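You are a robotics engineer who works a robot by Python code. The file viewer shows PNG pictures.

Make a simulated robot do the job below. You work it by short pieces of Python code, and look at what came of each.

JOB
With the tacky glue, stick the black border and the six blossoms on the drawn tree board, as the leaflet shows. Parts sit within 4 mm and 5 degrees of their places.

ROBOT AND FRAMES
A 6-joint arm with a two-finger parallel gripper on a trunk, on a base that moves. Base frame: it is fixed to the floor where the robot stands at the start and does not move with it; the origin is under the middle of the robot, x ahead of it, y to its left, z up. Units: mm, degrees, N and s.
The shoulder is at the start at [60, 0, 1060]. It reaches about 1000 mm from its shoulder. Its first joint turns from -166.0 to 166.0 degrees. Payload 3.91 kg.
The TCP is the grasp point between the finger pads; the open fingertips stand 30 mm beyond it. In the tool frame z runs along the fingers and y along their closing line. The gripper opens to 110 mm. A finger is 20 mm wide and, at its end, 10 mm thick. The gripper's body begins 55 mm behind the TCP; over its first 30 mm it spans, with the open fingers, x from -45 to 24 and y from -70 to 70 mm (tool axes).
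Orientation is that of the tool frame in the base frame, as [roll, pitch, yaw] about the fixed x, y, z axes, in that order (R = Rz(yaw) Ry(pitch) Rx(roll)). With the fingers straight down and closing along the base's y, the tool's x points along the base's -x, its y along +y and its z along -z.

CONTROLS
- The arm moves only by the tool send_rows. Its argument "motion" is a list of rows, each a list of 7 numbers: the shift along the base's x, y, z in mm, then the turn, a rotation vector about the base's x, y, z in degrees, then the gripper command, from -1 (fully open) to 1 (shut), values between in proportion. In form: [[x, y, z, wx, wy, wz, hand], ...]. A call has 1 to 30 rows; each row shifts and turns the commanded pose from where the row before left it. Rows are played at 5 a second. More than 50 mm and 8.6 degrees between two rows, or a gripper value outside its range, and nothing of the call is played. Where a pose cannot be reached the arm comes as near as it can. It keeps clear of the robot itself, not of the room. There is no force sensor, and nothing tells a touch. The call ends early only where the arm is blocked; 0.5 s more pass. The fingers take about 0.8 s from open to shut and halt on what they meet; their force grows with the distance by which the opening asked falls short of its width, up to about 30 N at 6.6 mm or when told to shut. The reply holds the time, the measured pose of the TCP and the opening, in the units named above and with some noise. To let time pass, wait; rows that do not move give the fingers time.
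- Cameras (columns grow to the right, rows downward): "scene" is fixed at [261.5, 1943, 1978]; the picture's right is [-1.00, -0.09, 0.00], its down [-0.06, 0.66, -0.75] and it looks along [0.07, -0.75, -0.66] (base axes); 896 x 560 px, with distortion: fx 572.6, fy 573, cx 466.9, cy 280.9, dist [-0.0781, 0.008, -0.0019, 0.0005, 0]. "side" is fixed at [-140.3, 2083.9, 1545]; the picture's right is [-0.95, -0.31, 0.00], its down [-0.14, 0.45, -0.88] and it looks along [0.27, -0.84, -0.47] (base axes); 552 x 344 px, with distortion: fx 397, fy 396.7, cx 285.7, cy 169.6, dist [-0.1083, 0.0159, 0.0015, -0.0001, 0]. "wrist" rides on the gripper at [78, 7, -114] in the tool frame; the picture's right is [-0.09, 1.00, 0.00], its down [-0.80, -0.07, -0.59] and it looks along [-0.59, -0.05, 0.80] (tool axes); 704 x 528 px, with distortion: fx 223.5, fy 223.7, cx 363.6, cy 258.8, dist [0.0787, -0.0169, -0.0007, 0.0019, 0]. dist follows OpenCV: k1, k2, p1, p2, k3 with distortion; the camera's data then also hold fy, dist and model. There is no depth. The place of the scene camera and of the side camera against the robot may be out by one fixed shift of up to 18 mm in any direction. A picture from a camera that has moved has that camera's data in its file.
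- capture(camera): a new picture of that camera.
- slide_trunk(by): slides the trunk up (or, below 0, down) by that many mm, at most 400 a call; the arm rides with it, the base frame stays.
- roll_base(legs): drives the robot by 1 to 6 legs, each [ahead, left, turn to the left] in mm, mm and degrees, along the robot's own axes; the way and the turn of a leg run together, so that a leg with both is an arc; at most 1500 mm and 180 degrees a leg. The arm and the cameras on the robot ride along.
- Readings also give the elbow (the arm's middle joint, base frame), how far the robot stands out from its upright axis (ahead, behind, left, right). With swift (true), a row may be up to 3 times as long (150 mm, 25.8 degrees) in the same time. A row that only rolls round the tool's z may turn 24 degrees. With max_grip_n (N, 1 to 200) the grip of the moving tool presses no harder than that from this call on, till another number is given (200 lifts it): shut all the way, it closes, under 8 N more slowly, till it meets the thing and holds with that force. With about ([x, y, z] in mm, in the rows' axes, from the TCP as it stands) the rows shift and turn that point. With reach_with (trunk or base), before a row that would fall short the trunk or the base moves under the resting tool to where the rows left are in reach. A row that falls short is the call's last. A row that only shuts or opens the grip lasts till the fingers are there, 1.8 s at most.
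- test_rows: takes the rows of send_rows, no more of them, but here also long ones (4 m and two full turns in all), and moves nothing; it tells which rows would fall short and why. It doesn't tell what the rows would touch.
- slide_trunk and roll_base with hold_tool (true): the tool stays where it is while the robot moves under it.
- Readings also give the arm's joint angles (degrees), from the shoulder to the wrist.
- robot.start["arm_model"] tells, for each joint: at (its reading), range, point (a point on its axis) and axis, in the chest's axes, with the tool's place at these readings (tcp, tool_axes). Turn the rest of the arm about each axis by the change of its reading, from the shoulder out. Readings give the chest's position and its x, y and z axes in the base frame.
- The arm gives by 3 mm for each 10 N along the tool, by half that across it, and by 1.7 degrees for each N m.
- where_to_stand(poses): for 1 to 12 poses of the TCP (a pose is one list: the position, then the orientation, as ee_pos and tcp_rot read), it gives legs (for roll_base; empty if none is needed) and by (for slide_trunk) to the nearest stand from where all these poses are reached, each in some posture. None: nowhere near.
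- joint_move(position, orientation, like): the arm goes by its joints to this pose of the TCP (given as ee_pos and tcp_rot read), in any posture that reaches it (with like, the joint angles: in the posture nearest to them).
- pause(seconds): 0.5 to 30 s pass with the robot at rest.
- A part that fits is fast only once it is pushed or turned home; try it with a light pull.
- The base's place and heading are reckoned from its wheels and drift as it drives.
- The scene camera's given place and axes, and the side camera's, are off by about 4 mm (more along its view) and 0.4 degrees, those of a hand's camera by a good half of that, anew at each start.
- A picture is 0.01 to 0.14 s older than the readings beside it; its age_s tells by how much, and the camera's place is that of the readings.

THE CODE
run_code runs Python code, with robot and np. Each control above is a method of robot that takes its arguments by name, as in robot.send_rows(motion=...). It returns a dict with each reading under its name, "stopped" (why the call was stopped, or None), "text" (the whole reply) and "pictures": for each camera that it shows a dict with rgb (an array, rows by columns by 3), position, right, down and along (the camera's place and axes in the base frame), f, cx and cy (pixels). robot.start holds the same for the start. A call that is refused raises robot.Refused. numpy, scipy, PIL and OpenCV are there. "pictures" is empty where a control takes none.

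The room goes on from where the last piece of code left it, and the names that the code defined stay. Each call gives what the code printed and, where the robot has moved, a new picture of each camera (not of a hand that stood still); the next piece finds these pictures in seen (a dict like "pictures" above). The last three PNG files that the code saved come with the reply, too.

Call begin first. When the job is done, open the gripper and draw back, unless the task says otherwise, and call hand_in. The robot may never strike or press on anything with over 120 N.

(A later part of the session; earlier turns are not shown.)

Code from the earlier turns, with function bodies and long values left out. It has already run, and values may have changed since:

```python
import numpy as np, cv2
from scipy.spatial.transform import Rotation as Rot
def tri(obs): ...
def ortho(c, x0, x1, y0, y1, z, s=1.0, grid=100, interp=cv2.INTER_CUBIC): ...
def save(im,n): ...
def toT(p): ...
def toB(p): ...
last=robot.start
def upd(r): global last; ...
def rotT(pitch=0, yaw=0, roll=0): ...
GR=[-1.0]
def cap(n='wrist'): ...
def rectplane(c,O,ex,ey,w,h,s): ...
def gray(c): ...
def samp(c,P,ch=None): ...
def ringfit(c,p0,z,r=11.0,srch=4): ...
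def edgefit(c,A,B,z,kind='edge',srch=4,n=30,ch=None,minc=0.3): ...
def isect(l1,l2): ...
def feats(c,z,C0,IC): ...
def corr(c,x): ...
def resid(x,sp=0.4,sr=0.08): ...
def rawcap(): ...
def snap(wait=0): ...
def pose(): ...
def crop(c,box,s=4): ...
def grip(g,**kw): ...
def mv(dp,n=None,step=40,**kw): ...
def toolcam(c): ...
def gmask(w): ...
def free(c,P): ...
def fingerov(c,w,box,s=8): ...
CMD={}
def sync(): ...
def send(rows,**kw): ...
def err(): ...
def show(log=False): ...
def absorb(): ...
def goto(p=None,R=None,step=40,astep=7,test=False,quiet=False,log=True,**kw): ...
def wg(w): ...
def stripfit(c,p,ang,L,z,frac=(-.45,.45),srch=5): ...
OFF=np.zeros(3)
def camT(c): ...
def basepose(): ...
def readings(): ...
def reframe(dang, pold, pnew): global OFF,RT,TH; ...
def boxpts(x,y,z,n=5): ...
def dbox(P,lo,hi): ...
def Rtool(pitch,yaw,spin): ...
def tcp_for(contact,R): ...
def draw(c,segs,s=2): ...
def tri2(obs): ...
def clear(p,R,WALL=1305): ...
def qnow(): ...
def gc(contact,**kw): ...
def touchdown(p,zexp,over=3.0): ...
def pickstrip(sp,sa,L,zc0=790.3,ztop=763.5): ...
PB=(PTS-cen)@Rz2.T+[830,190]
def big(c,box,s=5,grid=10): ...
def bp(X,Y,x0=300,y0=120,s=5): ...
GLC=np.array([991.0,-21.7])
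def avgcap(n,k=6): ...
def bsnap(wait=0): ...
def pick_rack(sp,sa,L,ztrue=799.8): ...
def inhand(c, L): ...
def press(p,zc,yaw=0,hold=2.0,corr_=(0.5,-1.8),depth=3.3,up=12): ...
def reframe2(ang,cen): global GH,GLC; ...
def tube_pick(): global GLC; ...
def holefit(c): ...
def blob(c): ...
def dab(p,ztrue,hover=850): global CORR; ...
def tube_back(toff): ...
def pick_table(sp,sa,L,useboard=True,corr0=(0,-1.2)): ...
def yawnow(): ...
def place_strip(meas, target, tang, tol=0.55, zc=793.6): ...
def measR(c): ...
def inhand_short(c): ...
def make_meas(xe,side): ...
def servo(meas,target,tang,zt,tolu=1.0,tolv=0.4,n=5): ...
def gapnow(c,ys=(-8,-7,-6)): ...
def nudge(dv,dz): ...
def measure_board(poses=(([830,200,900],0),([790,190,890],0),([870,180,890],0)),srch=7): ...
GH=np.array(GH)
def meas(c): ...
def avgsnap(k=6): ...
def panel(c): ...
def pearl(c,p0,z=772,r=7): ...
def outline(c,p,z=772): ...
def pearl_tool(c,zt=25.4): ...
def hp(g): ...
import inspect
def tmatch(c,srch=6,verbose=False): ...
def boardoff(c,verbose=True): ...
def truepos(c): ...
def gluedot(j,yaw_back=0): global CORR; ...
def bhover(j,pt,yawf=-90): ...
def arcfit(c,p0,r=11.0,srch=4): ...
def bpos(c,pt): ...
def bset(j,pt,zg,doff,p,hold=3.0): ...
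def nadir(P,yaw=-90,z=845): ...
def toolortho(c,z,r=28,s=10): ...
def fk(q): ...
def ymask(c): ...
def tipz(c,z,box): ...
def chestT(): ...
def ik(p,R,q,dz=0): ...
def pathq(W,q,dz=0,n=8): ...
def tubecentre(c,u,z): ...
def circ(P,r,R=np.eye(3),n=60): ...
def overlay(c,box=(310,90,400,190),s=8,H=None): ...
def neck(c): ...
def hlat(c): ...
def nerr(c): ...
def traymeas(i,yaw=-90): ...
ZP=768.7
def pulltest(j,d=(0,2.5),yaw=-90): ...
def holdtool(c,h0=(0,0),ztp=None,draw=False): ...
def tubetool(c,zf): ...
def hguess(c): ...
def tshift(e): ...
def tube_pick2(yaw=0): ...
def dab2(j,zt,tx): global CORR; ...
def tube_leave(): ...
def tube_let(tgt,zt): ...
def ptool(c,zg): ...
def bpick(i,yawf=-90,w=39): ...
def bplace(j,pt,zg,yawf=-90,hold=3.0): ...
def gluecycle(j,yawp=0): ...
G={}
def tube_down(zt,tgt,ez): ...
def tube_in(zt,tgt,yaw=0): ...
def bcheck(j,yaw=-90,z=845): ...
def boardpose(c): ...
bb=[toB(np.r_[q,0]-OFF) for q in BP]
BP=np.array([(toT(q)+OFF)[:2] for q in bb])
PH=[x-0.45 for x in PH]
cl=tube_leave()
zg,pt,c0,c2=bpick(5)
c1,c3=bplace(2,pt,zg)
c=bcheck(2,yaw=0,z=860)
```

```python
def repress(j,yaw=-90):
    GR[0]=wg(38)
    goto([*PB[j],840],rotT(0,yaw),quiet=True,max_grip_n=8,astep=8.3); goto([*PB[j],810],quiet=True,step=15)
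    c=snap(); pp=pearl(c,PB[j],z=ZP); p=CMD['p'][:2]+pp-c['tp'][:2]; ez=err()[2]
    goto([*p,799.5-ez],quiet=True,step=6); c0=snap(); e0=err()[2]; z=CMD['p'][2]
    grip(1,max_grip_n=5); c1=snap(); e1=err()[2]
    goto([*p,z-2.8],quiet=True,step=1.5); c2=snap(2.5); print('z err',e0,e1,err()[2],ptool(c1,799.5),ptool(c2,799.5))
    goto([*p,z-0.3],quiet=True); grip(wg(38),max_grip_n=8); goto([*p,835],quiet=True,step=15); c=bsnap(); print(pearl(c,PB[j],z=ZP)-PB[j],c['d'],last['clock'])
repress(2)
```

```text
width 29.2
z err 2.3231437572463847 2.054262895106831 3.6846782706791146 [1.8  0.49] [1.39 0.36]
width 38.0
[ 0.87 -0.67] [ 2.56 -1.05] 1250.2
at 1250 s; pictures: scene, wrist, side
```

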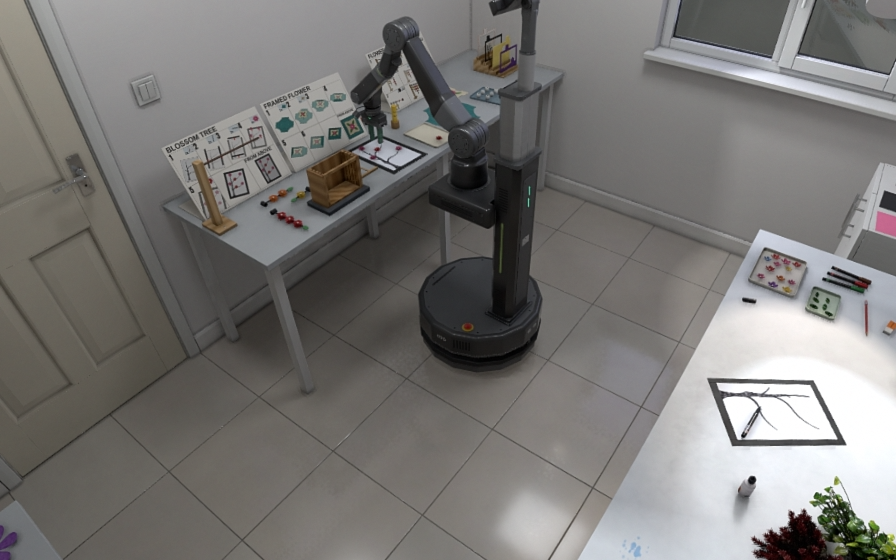

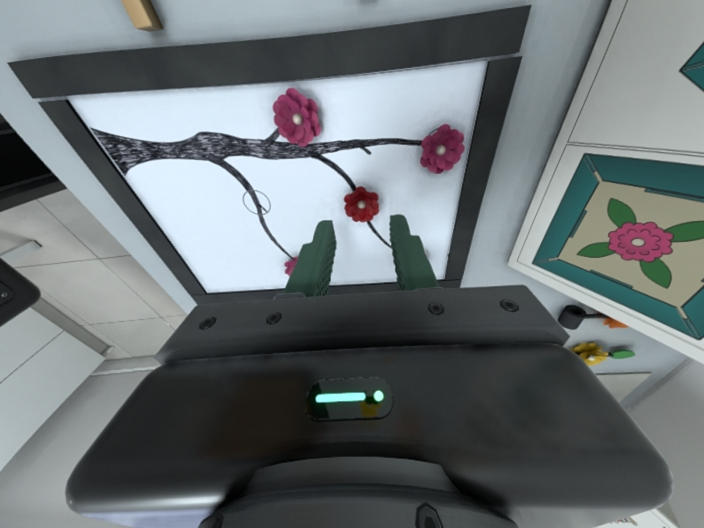

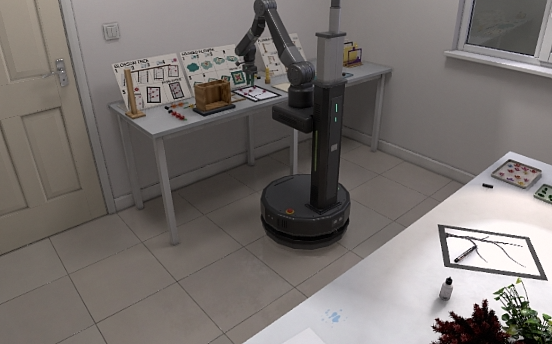

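```python
goto([880,150,925],rotT(0,-70),quiet=True)
gluecycle(5,0)
```

```text
centre (array([0.53, 1.68]), -0.23, 0.18, 23) 845.1
 centre (array([0.3 , 0.89]), -0.23, 0.18, 23) 843.4
width 23.6
picked zt 844.1 holder in tool (array([0.45, 0.32]), -0.19, 0.21, 23) w 23.7
tube (array([0.03, 0.2 ]), -0.46, 19) href [0.05 0.28]
corr [-0.4   1.39] (0.935, 0.61)
dab [791.6  202.34] true [790.69 202.74] z 839.9 blob 40 t 1267.7
  above [-0.6  -1.38] 858.8
  above [ 0.41 -0.72] 859.0
  above [ 0.33 -0.59] 858.9
  above [ 0.15 -0.17] 859.4
  half in [0.07 0.75] dz 2.2
  seated [-0.4  -0.41] dz -0.4 err [ 0.34 -1.    1.8 ]
width 23.7
  eased [-0.36 -0.37] 845.4 [ 0.33 -1.06  2.  ]
width 27.5
  open [0.03 0.09] 845.3 [ 0.58 -1.36  2.06]
1268.3 1277.1
at 1277 s; pictures: scene, wrist, side, a.png, b.png
```

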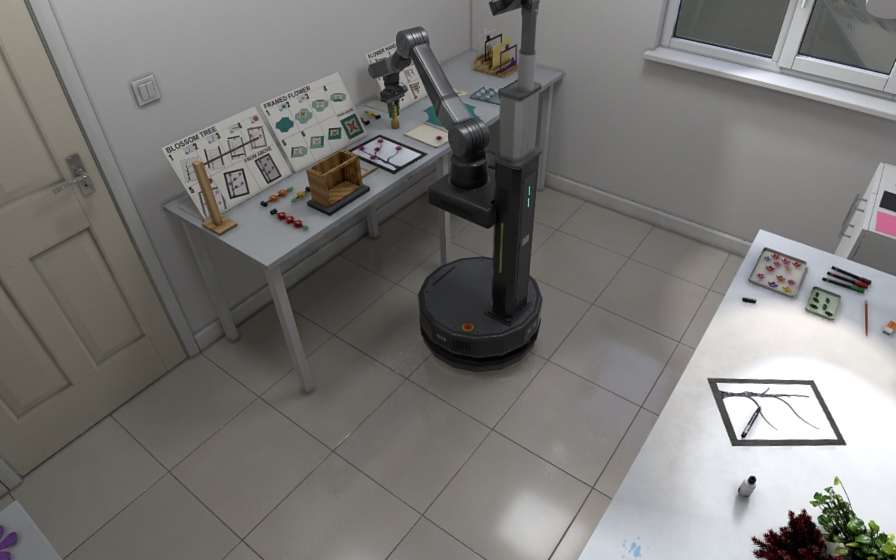

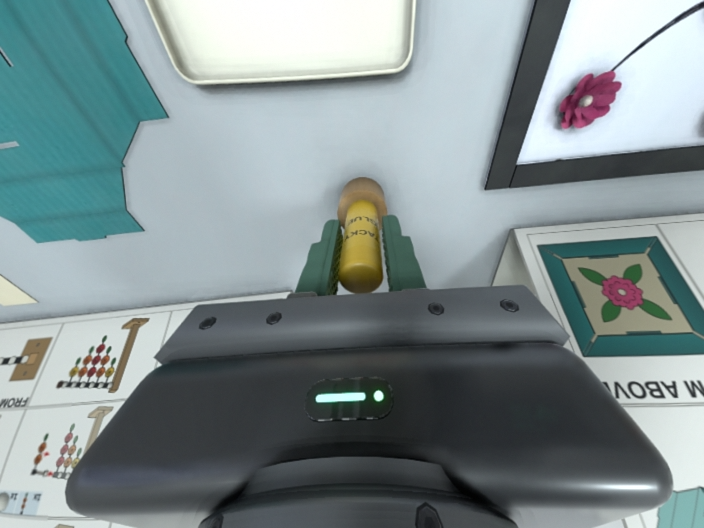

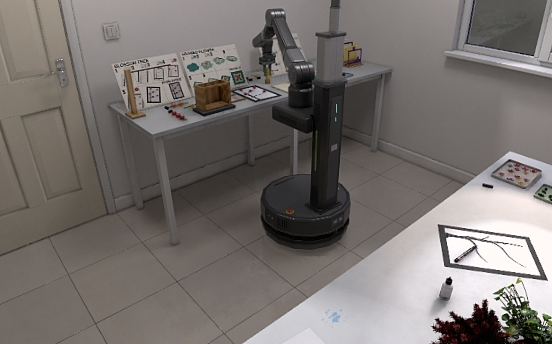

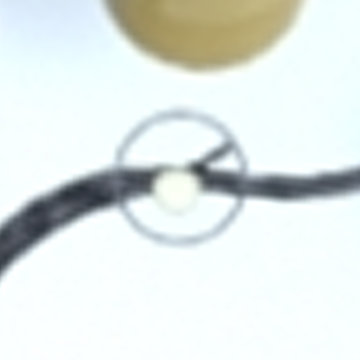

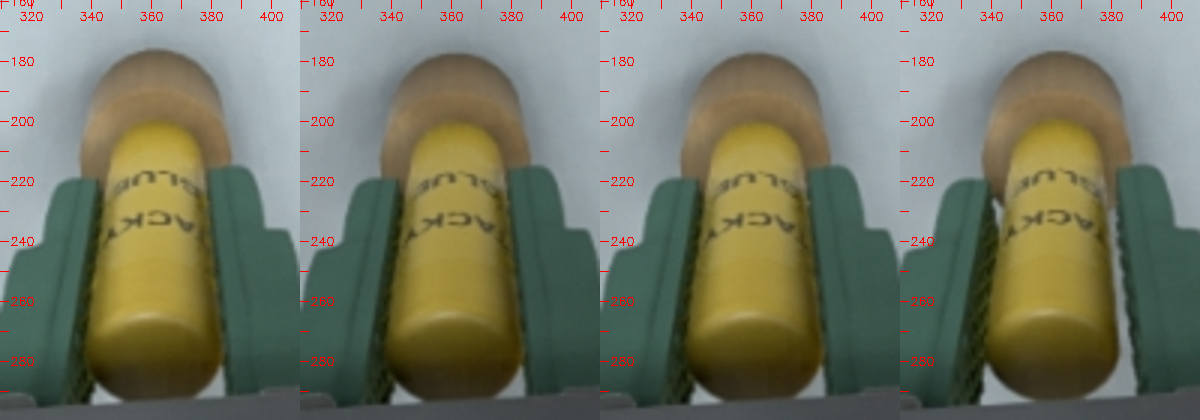

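```python
cl=tube_leave()
zg,pt,c0,c2=bpick(4)
c1,c3=bplace(5,pt,zg)
c=bcheck(5,yaw=0,z=860)
save(np.hstack([big(x,(270,150,460,300),2) for x in (cl,c2,c1)]),'a.png'); print(G['td'],last['clock'])
```

```text
width 44.4
pearl [735.82 -49.1 ] e [1.27 0.63]
width 28.8
z 798.8 798.5 w 28.8 in hand [0.1  0.27] t 1287.1
hover [-1.1   1.96] (0.976, 0.75) arc (None, 0)
low [-0.06  1.22]
low [-0.24  0.62]
pressed [0.39 0.13] z err 4.1 free 2.9 in hand [-0.18  0.38] t 1293.3
width 37.7
pearl [0.15 0.72] [2.27 0.36]
5 err [0.11 0.74] phase 30.7 amp 0.79 board [ 1.36 -0.57] (0.993, 0.47)
1268.3 1302.0
at 1302 s; pictures: scene, wrist, side, a.png
```

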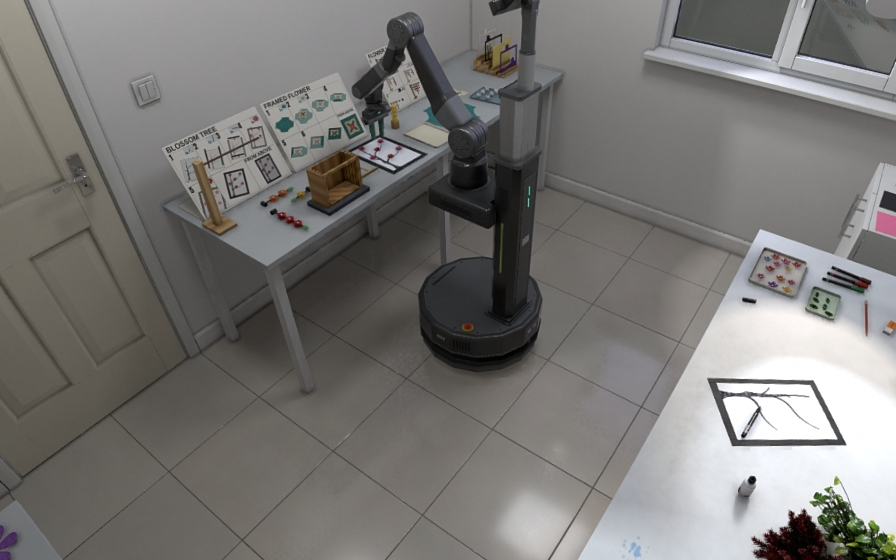

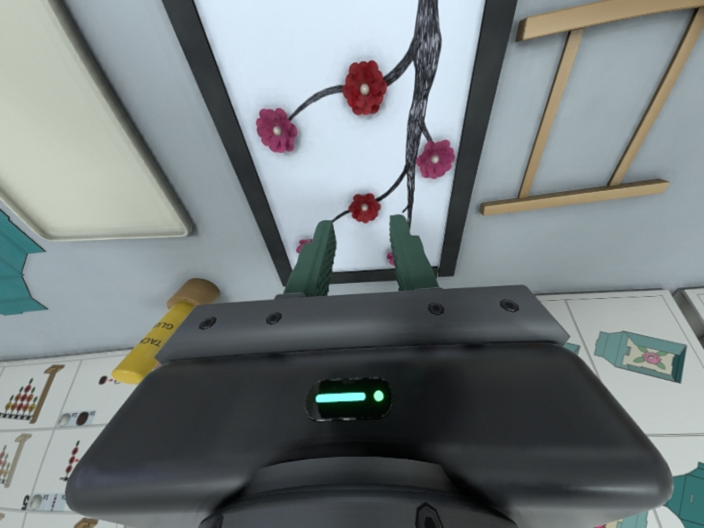

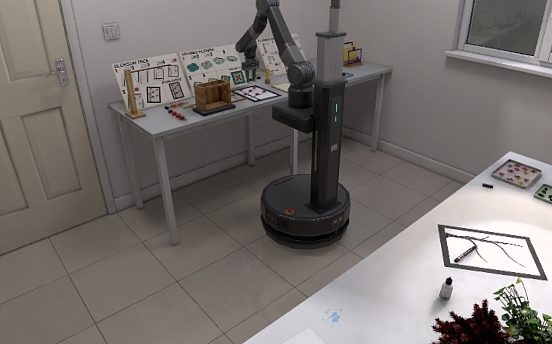

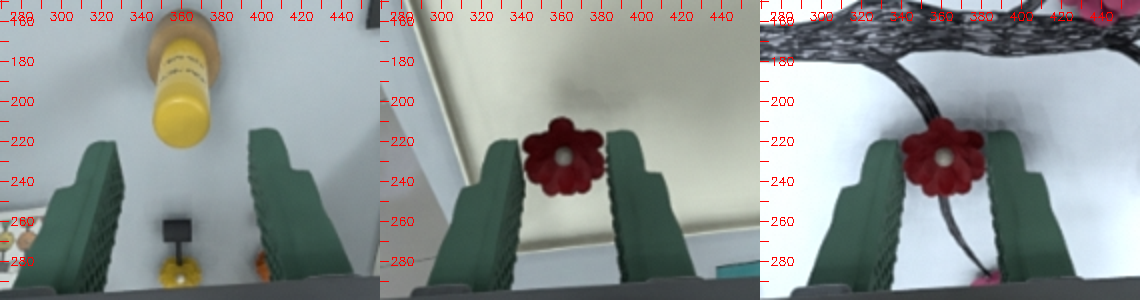

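```python
goto([860,195,870],rotT(0,-90),quiet=True); upd(robot.pause(seconds=20))
ims=[]
for j,d in ((2,(0,2.5)),(5,(0,-2.5))):
    if j==5: upd(robot.pause(seconds=10))
    cs=pulltest(j,d)
    a=cv2.cvtColor(cs[0]['rgb'],cv2.COLOR_RGB2GRAY); b=cv2.cvtColor(cs[3]['rgb'],cv2.COLOR_RGB2GRAY)
    ims.append(np.dstack([a,b,b])[:300])
save(np.vstack(ims),'a.png'); print(last['clock'])
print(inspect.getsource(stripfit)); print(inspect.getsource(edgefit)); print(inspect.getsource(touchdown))
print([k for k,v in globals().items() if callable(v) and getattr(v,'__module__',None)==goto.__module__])
```

```text
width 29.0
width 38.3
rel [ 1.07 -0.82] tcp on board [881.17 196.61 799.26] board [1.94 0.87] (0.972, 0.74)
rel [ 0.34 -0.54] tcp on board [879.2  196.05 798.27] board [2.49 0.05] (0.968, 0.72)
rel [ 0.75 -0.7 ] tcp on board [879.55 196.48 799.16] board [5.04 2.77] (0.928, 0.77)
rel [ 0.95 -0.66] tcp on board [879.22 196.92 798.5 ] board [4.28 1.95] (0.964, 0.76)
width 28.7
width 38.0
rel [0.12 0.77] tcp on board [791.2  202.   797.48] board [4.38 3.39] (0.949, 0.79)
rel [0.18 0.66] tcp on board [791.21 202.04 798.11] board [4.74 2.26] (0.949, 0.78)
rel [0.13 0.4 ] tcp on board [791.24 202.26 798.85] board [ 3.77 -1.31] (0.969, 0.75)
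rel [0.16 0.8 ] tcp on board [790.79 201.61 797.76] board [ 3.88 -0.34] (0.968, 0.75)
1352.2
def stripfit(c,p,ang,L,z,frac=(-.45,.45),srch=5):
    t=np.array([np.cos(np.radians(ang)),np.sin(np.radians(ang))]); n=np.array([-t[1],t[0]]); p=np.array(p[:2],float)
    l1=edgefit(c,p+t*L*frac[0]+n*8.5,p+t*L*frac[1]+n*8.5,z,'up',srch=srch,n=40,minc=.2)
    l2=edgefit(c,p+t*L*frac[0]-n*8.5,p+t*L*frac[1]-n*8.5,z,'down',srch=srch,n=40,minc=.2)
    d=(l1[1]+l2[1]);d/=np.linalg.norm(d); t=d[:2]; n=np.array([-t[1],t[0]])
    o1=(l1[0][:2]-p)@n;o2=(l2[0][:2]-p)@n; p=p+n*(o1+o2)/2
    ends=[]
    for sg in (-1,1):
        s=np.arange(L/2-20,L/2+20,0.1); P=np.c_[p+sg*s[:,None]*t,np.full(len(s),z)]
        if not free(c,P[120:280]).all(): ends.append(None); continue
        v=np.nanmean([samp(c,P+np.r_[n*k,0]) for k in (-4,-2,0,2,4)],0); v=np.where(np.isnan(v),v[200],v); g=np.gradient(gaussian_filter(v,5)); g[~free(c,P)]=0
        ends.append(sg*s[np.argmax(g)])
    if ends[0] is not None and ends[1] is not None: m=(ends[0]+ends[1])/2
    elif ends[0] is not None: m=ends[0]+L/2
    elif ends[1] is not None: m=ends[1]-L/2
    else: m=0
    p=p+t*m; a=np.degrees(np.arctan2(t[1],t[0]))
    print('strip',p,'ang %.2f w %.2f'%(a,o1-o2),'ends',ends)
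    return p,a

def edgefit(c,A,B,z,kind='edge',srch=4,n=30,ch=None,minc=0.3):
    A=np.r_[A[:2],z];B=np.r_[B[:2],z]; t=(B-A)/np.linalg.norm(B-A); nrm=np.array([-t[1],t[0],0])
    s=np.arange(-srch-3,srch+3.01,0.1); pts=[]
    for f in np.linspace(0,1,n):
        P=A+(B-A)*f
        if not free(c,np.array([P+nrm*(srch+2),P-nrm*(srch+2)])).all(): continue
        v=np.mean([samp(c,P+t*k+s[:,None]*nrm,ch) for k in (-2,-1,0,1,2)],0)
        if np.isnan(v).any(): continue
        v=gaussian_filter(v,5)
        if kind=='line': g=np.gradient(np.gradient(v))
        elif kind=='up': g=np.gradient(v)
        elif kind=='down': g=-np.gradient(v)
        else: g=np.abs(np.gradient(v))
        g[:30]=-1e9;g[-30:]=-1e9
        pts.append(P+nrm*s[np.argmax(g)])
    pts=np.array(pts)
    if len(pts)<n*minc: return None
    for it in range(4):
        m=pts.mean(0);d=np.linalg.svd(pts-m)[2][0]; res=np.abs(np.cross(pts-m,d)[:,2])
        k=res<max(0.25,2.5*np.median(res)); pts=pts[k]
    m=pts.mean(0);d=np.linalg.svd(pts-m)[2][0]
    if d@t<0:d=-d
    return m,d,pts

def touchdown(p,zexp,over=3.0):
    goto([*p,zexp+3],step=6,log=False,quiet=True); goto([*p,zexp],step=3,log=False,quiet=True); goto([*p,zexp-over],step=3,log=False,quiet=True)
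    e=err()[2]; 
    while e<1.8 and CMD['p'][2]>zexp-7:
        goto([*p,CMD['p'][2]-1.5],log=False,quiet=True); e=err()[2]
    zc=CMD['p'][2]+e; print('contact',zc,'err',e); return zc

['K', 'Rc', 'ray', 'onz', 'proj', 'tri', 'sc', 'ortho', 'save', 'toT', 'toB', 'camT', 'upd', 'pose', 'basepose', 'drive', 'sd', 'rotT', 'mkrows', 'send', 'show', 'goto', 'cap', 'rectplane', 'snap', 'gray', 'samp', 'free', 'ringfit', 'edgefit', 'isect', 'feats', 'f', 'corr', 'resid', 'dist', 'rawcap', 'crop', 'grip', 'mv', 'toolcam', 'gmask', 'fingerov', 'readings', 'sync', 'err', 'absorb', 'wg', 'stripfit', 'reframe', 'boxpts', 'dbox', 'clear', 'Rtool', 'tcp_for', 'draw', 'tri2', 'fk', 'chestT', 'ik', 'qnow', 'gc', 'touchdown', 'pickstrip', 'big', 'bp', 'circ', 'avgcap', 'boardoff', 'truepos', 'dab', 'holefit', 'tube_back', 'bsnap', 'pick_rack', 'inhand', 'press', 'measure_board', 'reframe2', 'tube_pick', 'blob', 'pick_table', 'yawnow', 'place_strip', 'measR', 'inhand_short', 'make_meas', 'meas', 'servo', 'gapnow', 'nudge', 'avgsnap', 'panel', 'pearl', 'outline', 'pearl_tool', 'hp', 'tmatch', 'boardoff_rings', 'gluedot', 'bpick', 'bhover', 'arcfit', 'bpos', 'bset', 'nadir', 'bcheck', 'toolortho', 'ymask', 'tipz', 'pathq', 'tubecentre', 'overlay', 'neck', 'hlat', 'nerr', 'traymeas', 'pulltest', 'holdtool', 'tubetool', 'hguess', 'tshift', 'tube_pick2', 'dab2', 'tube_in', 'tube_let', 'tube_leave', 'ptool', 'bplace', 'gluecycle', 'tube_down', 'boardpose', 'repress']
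at 1352 s; pictures: scene, wrist, side, a.png
```

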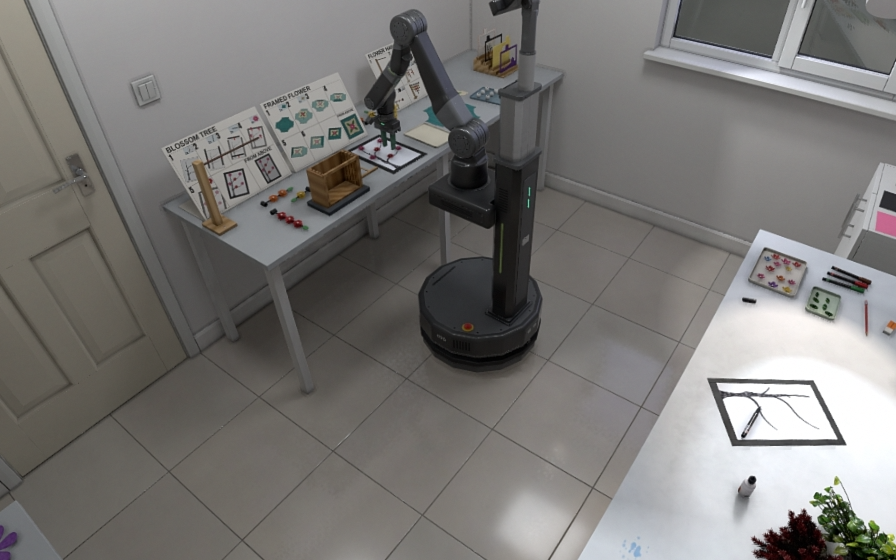

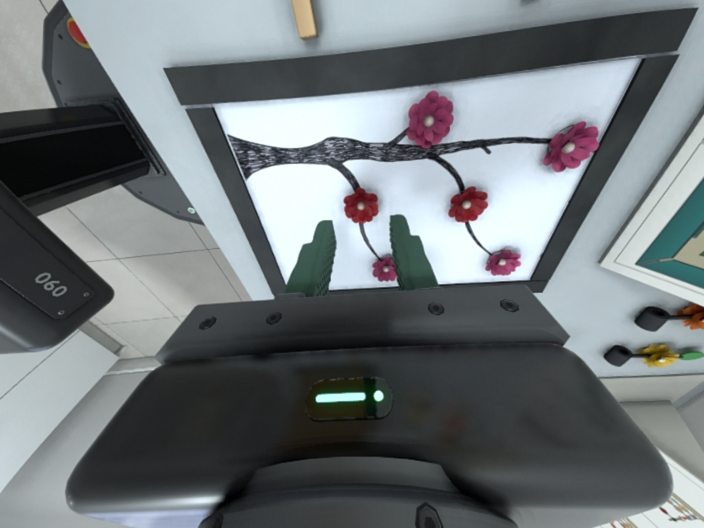

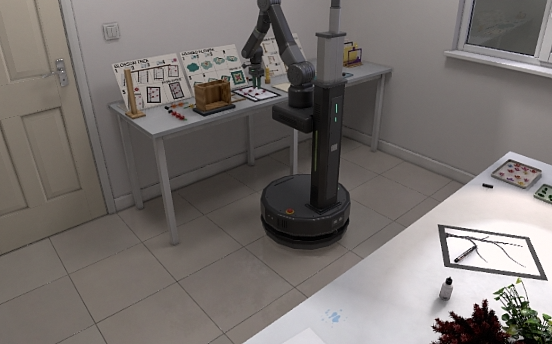

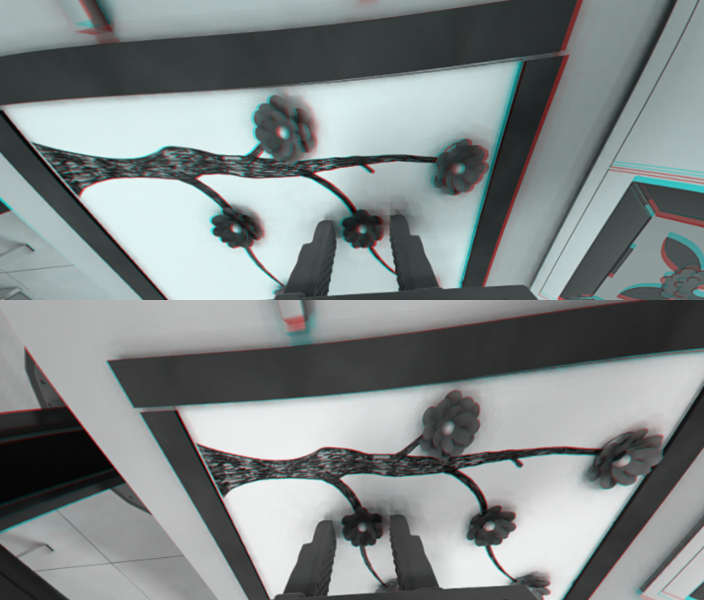

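```python
goto([830,170,885],rotT(0,-90),quiet=True); la=snap(0.5); bp1=boardpose(la); print(bp1)
goto([900,170,885],quiet=True); lb=snap(0.5); print(boardpose(lb))
goto([900,200,840],quiet=True); lc=snap(0.5)
save(np.hstack([big(lb,(400,0,704,400),2),big(lc,(400,0,704,400),2)]),'a.png')
```

```text
(np.float64(0.03), array([ 3.7 , -1.34]), 0.975)
(np.float64(0.08), array([ 5.3 , -1.19]), 0.945)
at 1357 s; pictures: scene, wrist, side, a.png
```

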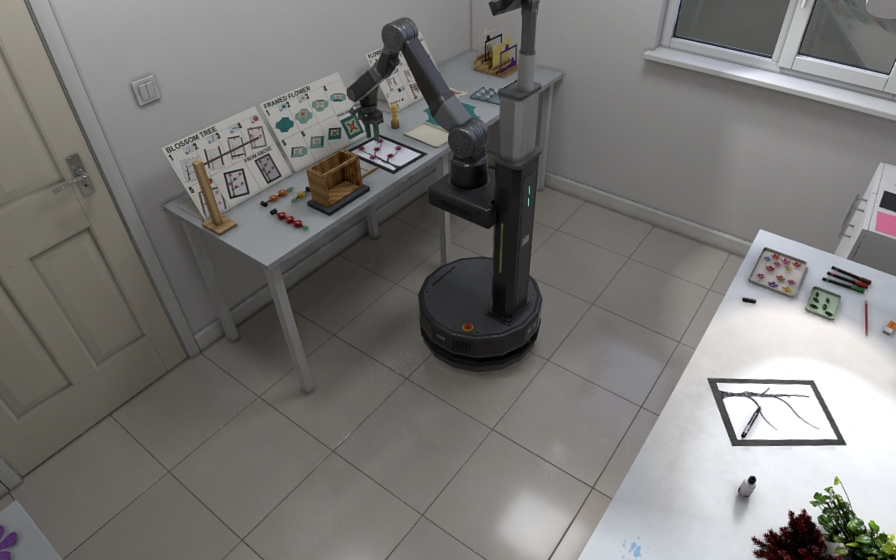

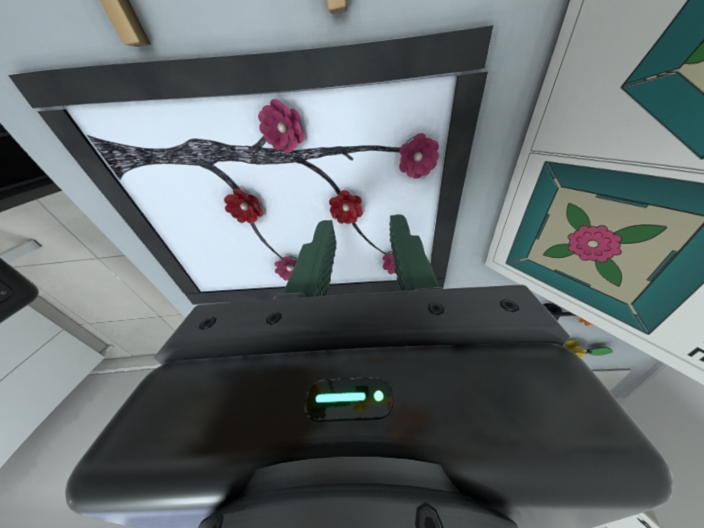

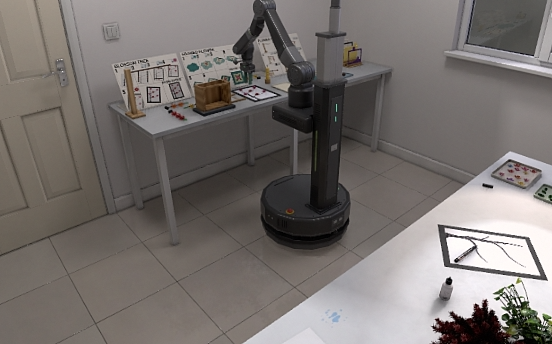

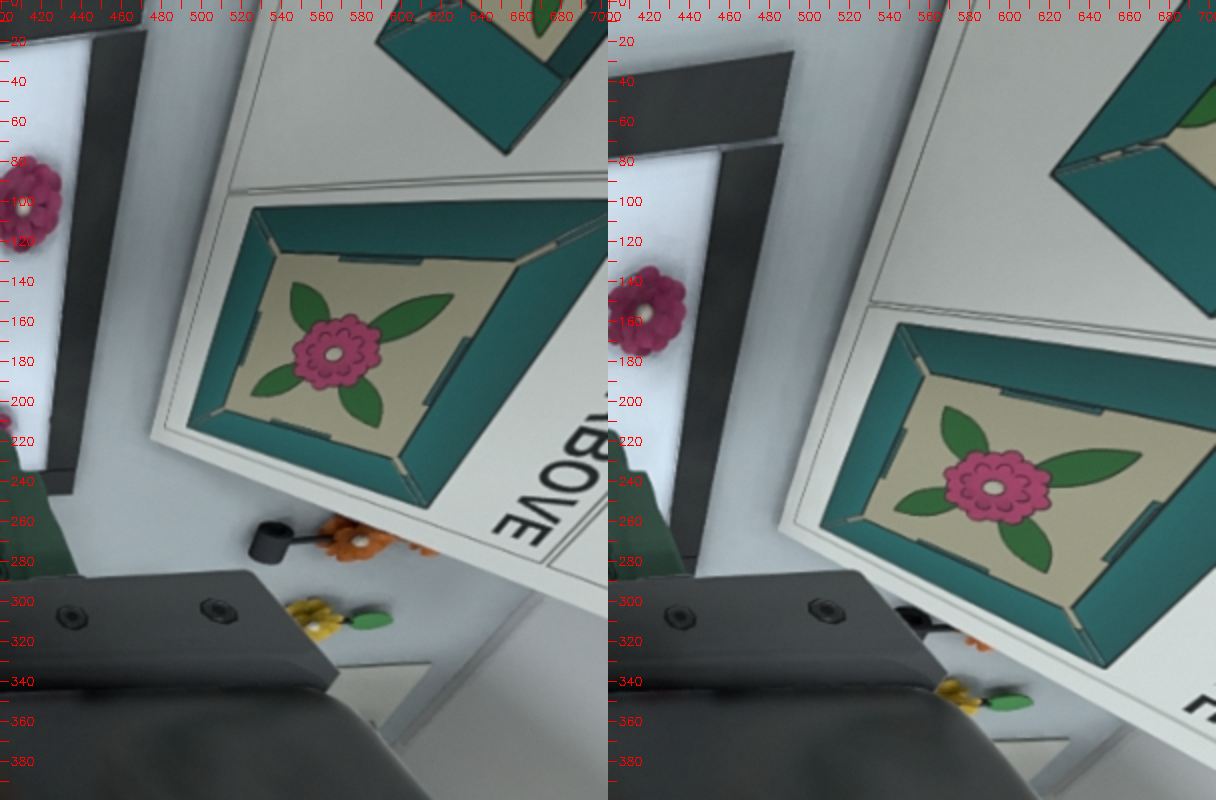

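```python
pts=[((526,103.5),(546,161.5)),((493.5,213),(506.5,263)),((612.5,253.5),(648,333)),((567,176.5),(593,243.5)),((626,146.5),(666.5,227)),((587.5,21),(621.5,87))]
Q=[]
for a,b in pts:
    P,res=tri([(lb,np.array(a)),(lc,np.array(b))]); Q.append(P); print(P,res)
Q=np.array(Q); k=np.linalg.lstsq(np.c_[np.ones(len(Q)),Q[:,1]-190,Q[:,2]-761],Q[:,0],rcond=None)[0]; print(k,[k[0]+k[2]*(z-761) for z in (800,849,880,900)])
```

```text
[1030.7   222.95  784.18] [array([ 0.7, -0.4]), array([-0.8,  0.3])]
[1033.14  131.65  782.39] [array([ 0.3, -0.1]), array([-0.3,  0. ])]
[1078.36  132.1   860.77] [array([ 0.7, -0.1]), array([-0.8,  0. ])]
[1054.98  177.27  821.94] [array([ 0.3, -0.1]), array([-0.4,  0.1])]
[1064.05  200.    842.26] [array([ 0.5, -0.2]), array([-0.6,  0.1])]
[1042.56  261.99  799.69] [array([ 0.6, -0.5]), array([-0.8,  0.5])]
[1019.65   -0.02    0.57] [np.float64(1041.915328190379), np.float64(1069.8838624489158), np.float64(1087.5782412655415), np.float64(1098.993969534332)]
at 1357 s; pictures: none, as the robot has not moved
```

```python
reframe2(0.05,np.array([834.3,188.8]))
def strippull(P,yaw,d):
    P=np.array(P,float); d=np.array(d,float); GR[0]=wg(29)
    goto([*CMD['p'][:2],max(CMD['p'][2],845)],quiet=True,max_grip_n=8); goto([*P,845],rotT(0,yaw),quiet=True); goto([*P,808],quiet=True,step=14)
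    c=bsnap(); ezs=[err()[2]]; print(c['d'],c['bos']); p=P+0.8*(P-c['tp'][:2])
    goto([*p,799],quiet=True,step=5); c=bsnap(); ezs.append(err()[2]); p=p+0.6*(P-c['tp'][:2]); ez=np.mean(ezs); z=793.9-ez
    for it in range(3):
        goto([*p,z],quiet=True,step=3); c0=bsnap(); print('z',round(z+err()[2],1),'err',round(err()[2],1),'free',np.round(ezs,1),c0['tp'])
        grip(wg(11),max_grip_n=3)
        if last['width']>15: break
        grip(wg(29)); z-=0.8
    goto([*p,z+0.7],quiet=True); c1=bsnap(); goto([*(p+d),z+0.7],quiet=True,step=1); c2=bsnap(0.5); print('w',last['width'],'z',round(CMD['p'][2]+err()[2],1))
    grip(wg(29),max_grip_n=8); c3=bsnap()
    for c in (c0,c1,c2,c3): print('tcp on board',c['tp'],'board',c['d'],c['bos'])
    goto([*CMD['p'][:2],845],quiet=True,step=15)
    a=cv2.cvtColor(c1['rgb'],cv2.COLOR_RGB2GRAY); b=cv2.cvtColor(c2['rgb'],cv2.COLOR_RGB2GRAY)
    save(cv2.resize(np.dstack([a,b,b])[:310],None,fx=2,fy=2,interpolation=cv2.INTER_CUBIC),'a.png')
    save(np.hstack([big(x,(300,160,420,300),3) for x in (c0,c1,c2,c3)]),'b.png')
    return c0,c1,c2,c3
sr=strippull([868,93.8],0,[0,-2.5])
```

```text
[-0.92  0.74] (0.99, 0.48)
z 794.1 err 3.0 free [2.9 2.7] [868.63  93.18 793.66]
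width 18.2
w 18.1 z 794.5
width 29.0
tcp on board [868.63  93.18 793.66] board [0.12 1.29] (0.989, 0.43)
tcp on board [869.01  94.06 793.28] board [1.2  0.34] (0.987, 0.41)
tcp on board [869.1   93.48 793.68] board [ 0.09 -1.11] (0.987, 0.4)
tcp on board [869.07  93.14 794.14] board [ 0.34 -0.37] (0.99, 0.4)
at 1368 s; pictures: scene, wrist, side, a.png, b.png
```

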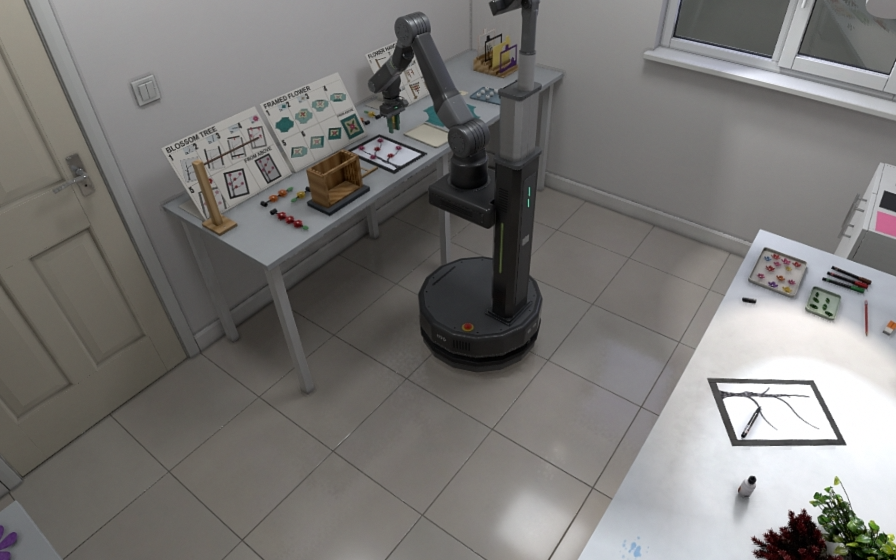

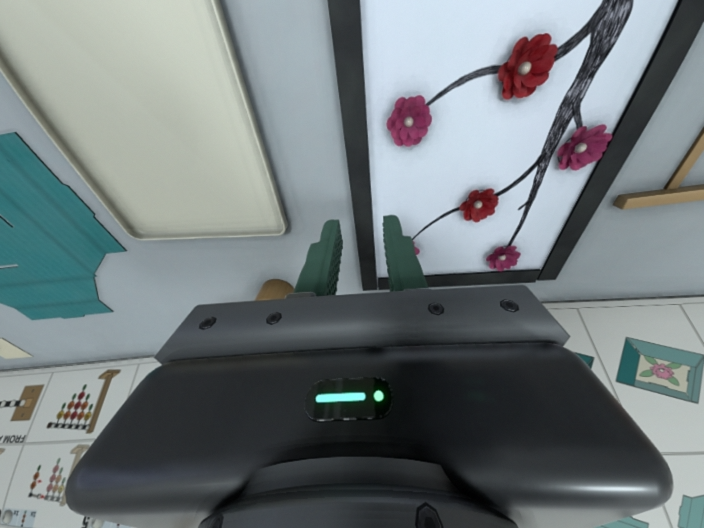

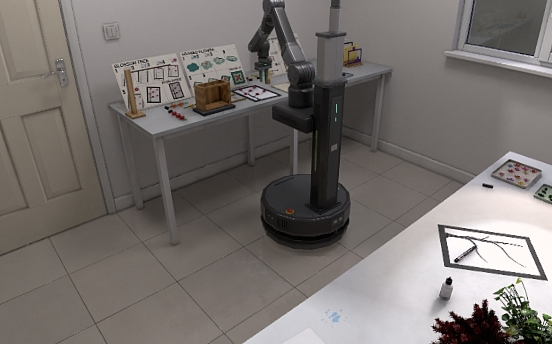

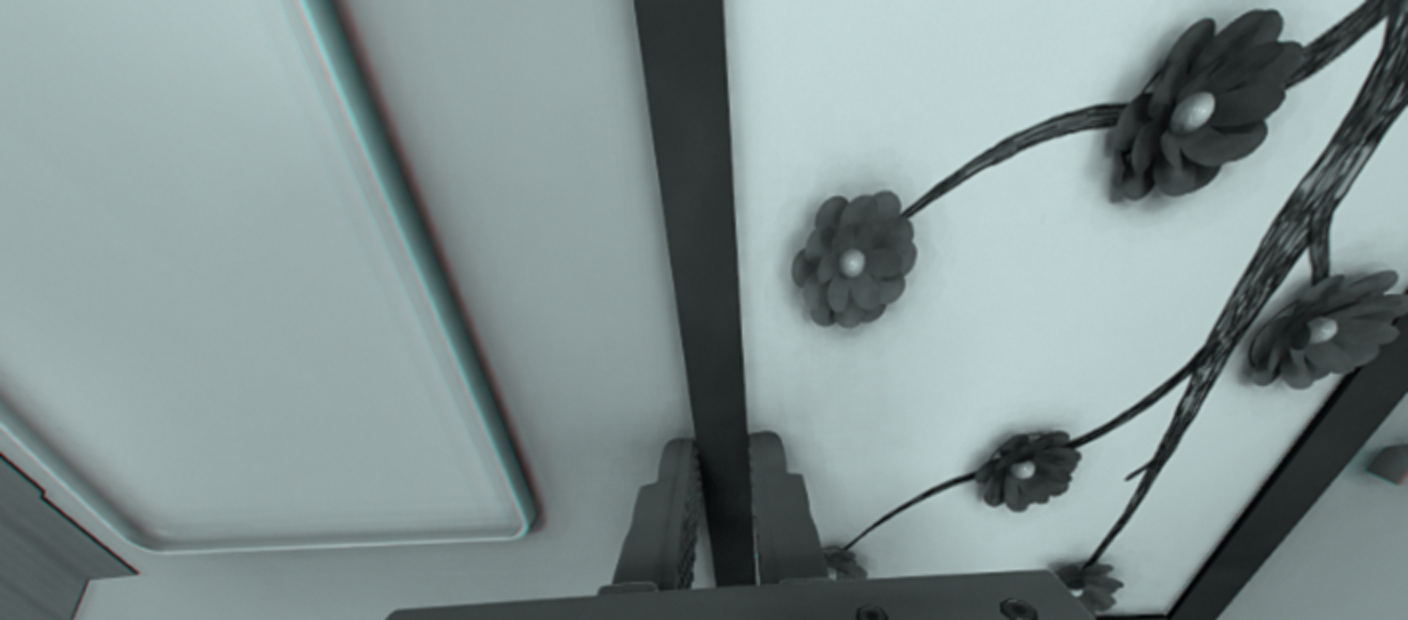

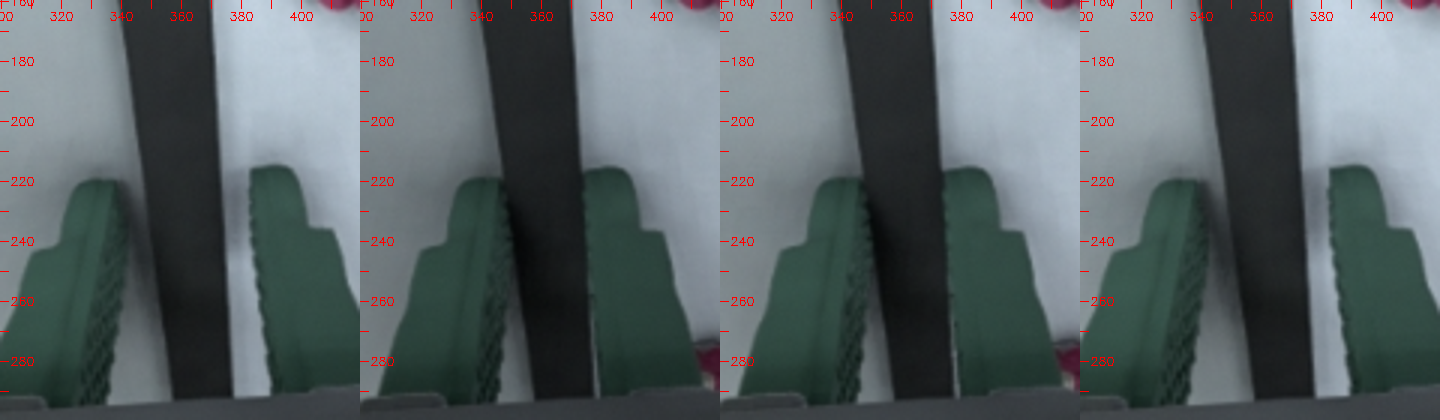

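```python
sf=strippull([970.7,184],-90,[2.5,0])
```

```text
[-0.3  -1.34] (0.982, 0.46)
z 793.5 err 1.8 free [2.2 2.2] [970.53 183.83 793.93]
width 17.7
w 17.8 z 794.6
width 29.1
tcp on board [970.53 183.83 793.93] board [ 1.16 -2.21] (0.976, 0.36)
tcp on board [970.02 184.74 794.24] board [ 1.81 -3.32] (0.971, 0.35)
tcp on board [971.21 185.11 795.38] board [ 3.5  -3.42] (0.962, 0.35)
tcp on board [970.84 185.11 795.79] board [ 4.16 -3.28] (0.96, 0.36)
at 1381 s; pictures: scene, wrist, side, a.png, b.png
```

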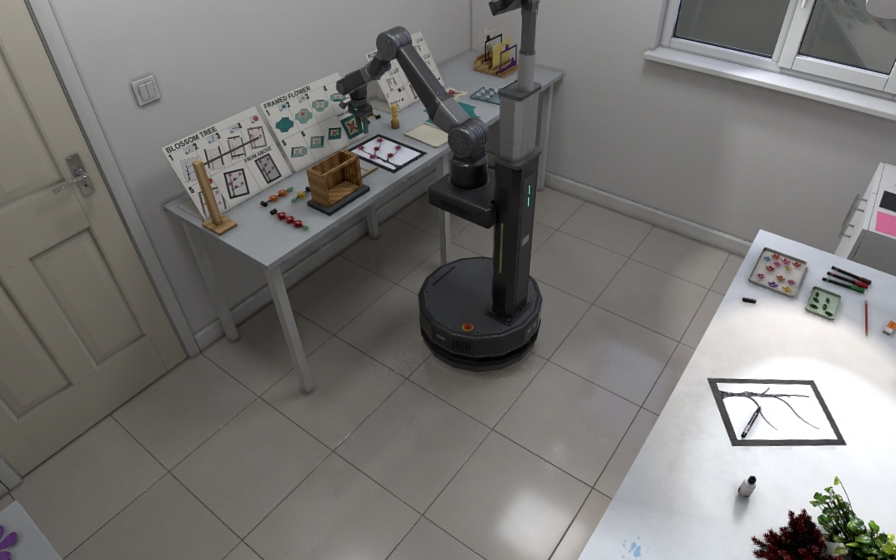

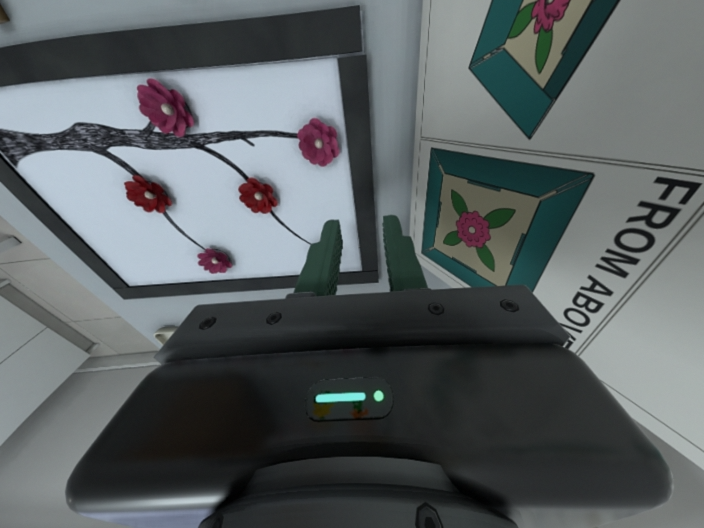

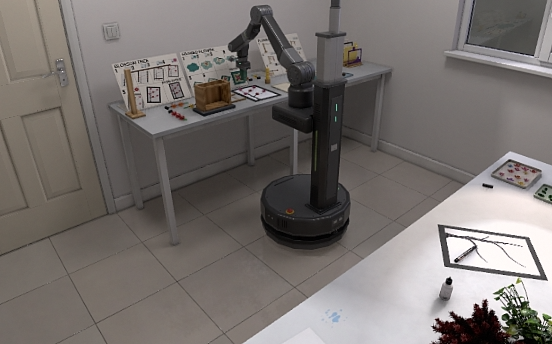

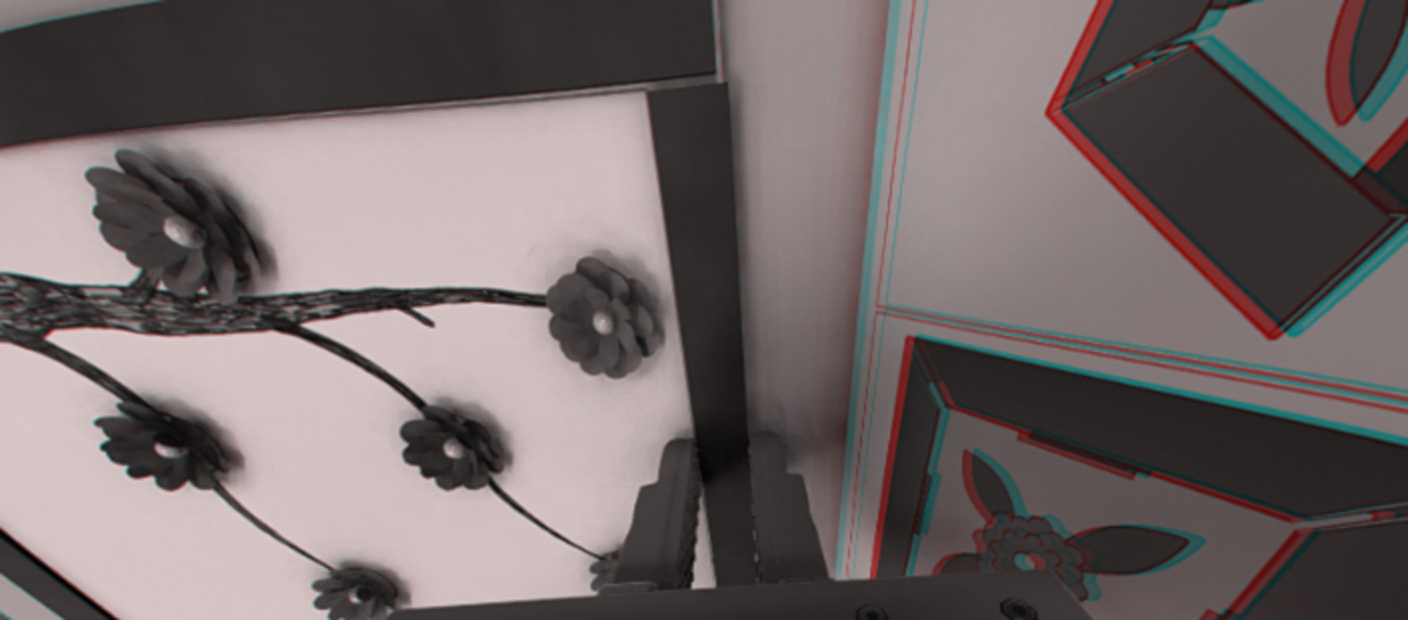

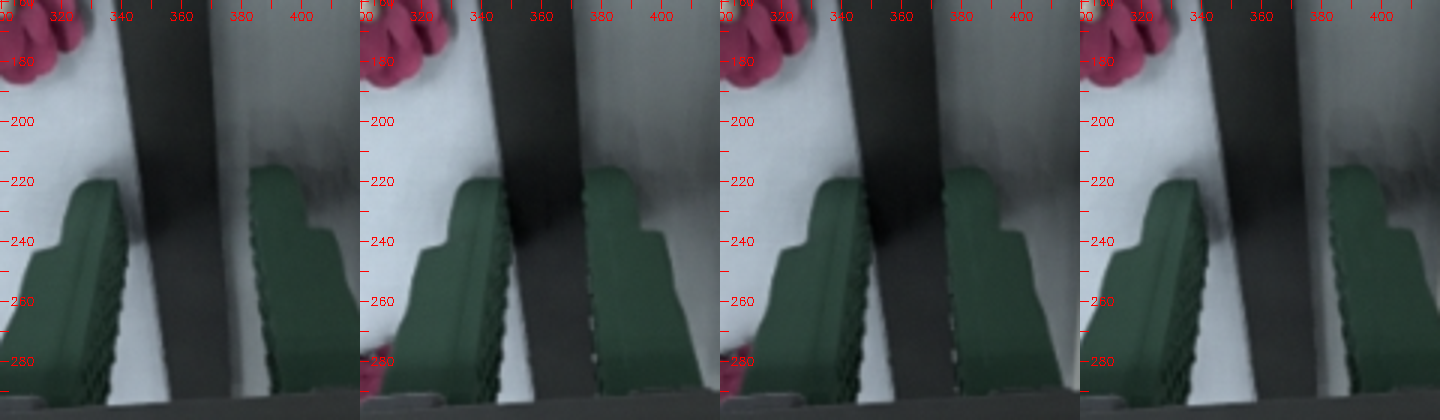

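```python
reframe2(0.0,np.array([833.3,187.5]))
sn=strippull([690.9,184],-90,[-2.5,0])
```

```text
[-0.1 -0.8] (0.968, 0.68)
z 794.2 err 3.1 free [2.3 3.3] [690.62 184.68 793.71]
width 17.8
w 17.6 z 793.6
width 28.6
tcp on board [690.62 184.68 793.71] board [-0.18 -0.6 ] (0.969, 0.67)
tcp on board [690.5  184.2  793.52] board [0.04 1.4 ] (0.97, 0.69)
tcp on board [690.29 184.12 793.58] board [-1.14  0.36] (0.963, 0.67)
tcp on board [691.26 184.1  794.02] board [-2.79  0.66] (0.968, 0.66)
at 1392 s; pictures: scene, wrist, side, a.png, b.png
```

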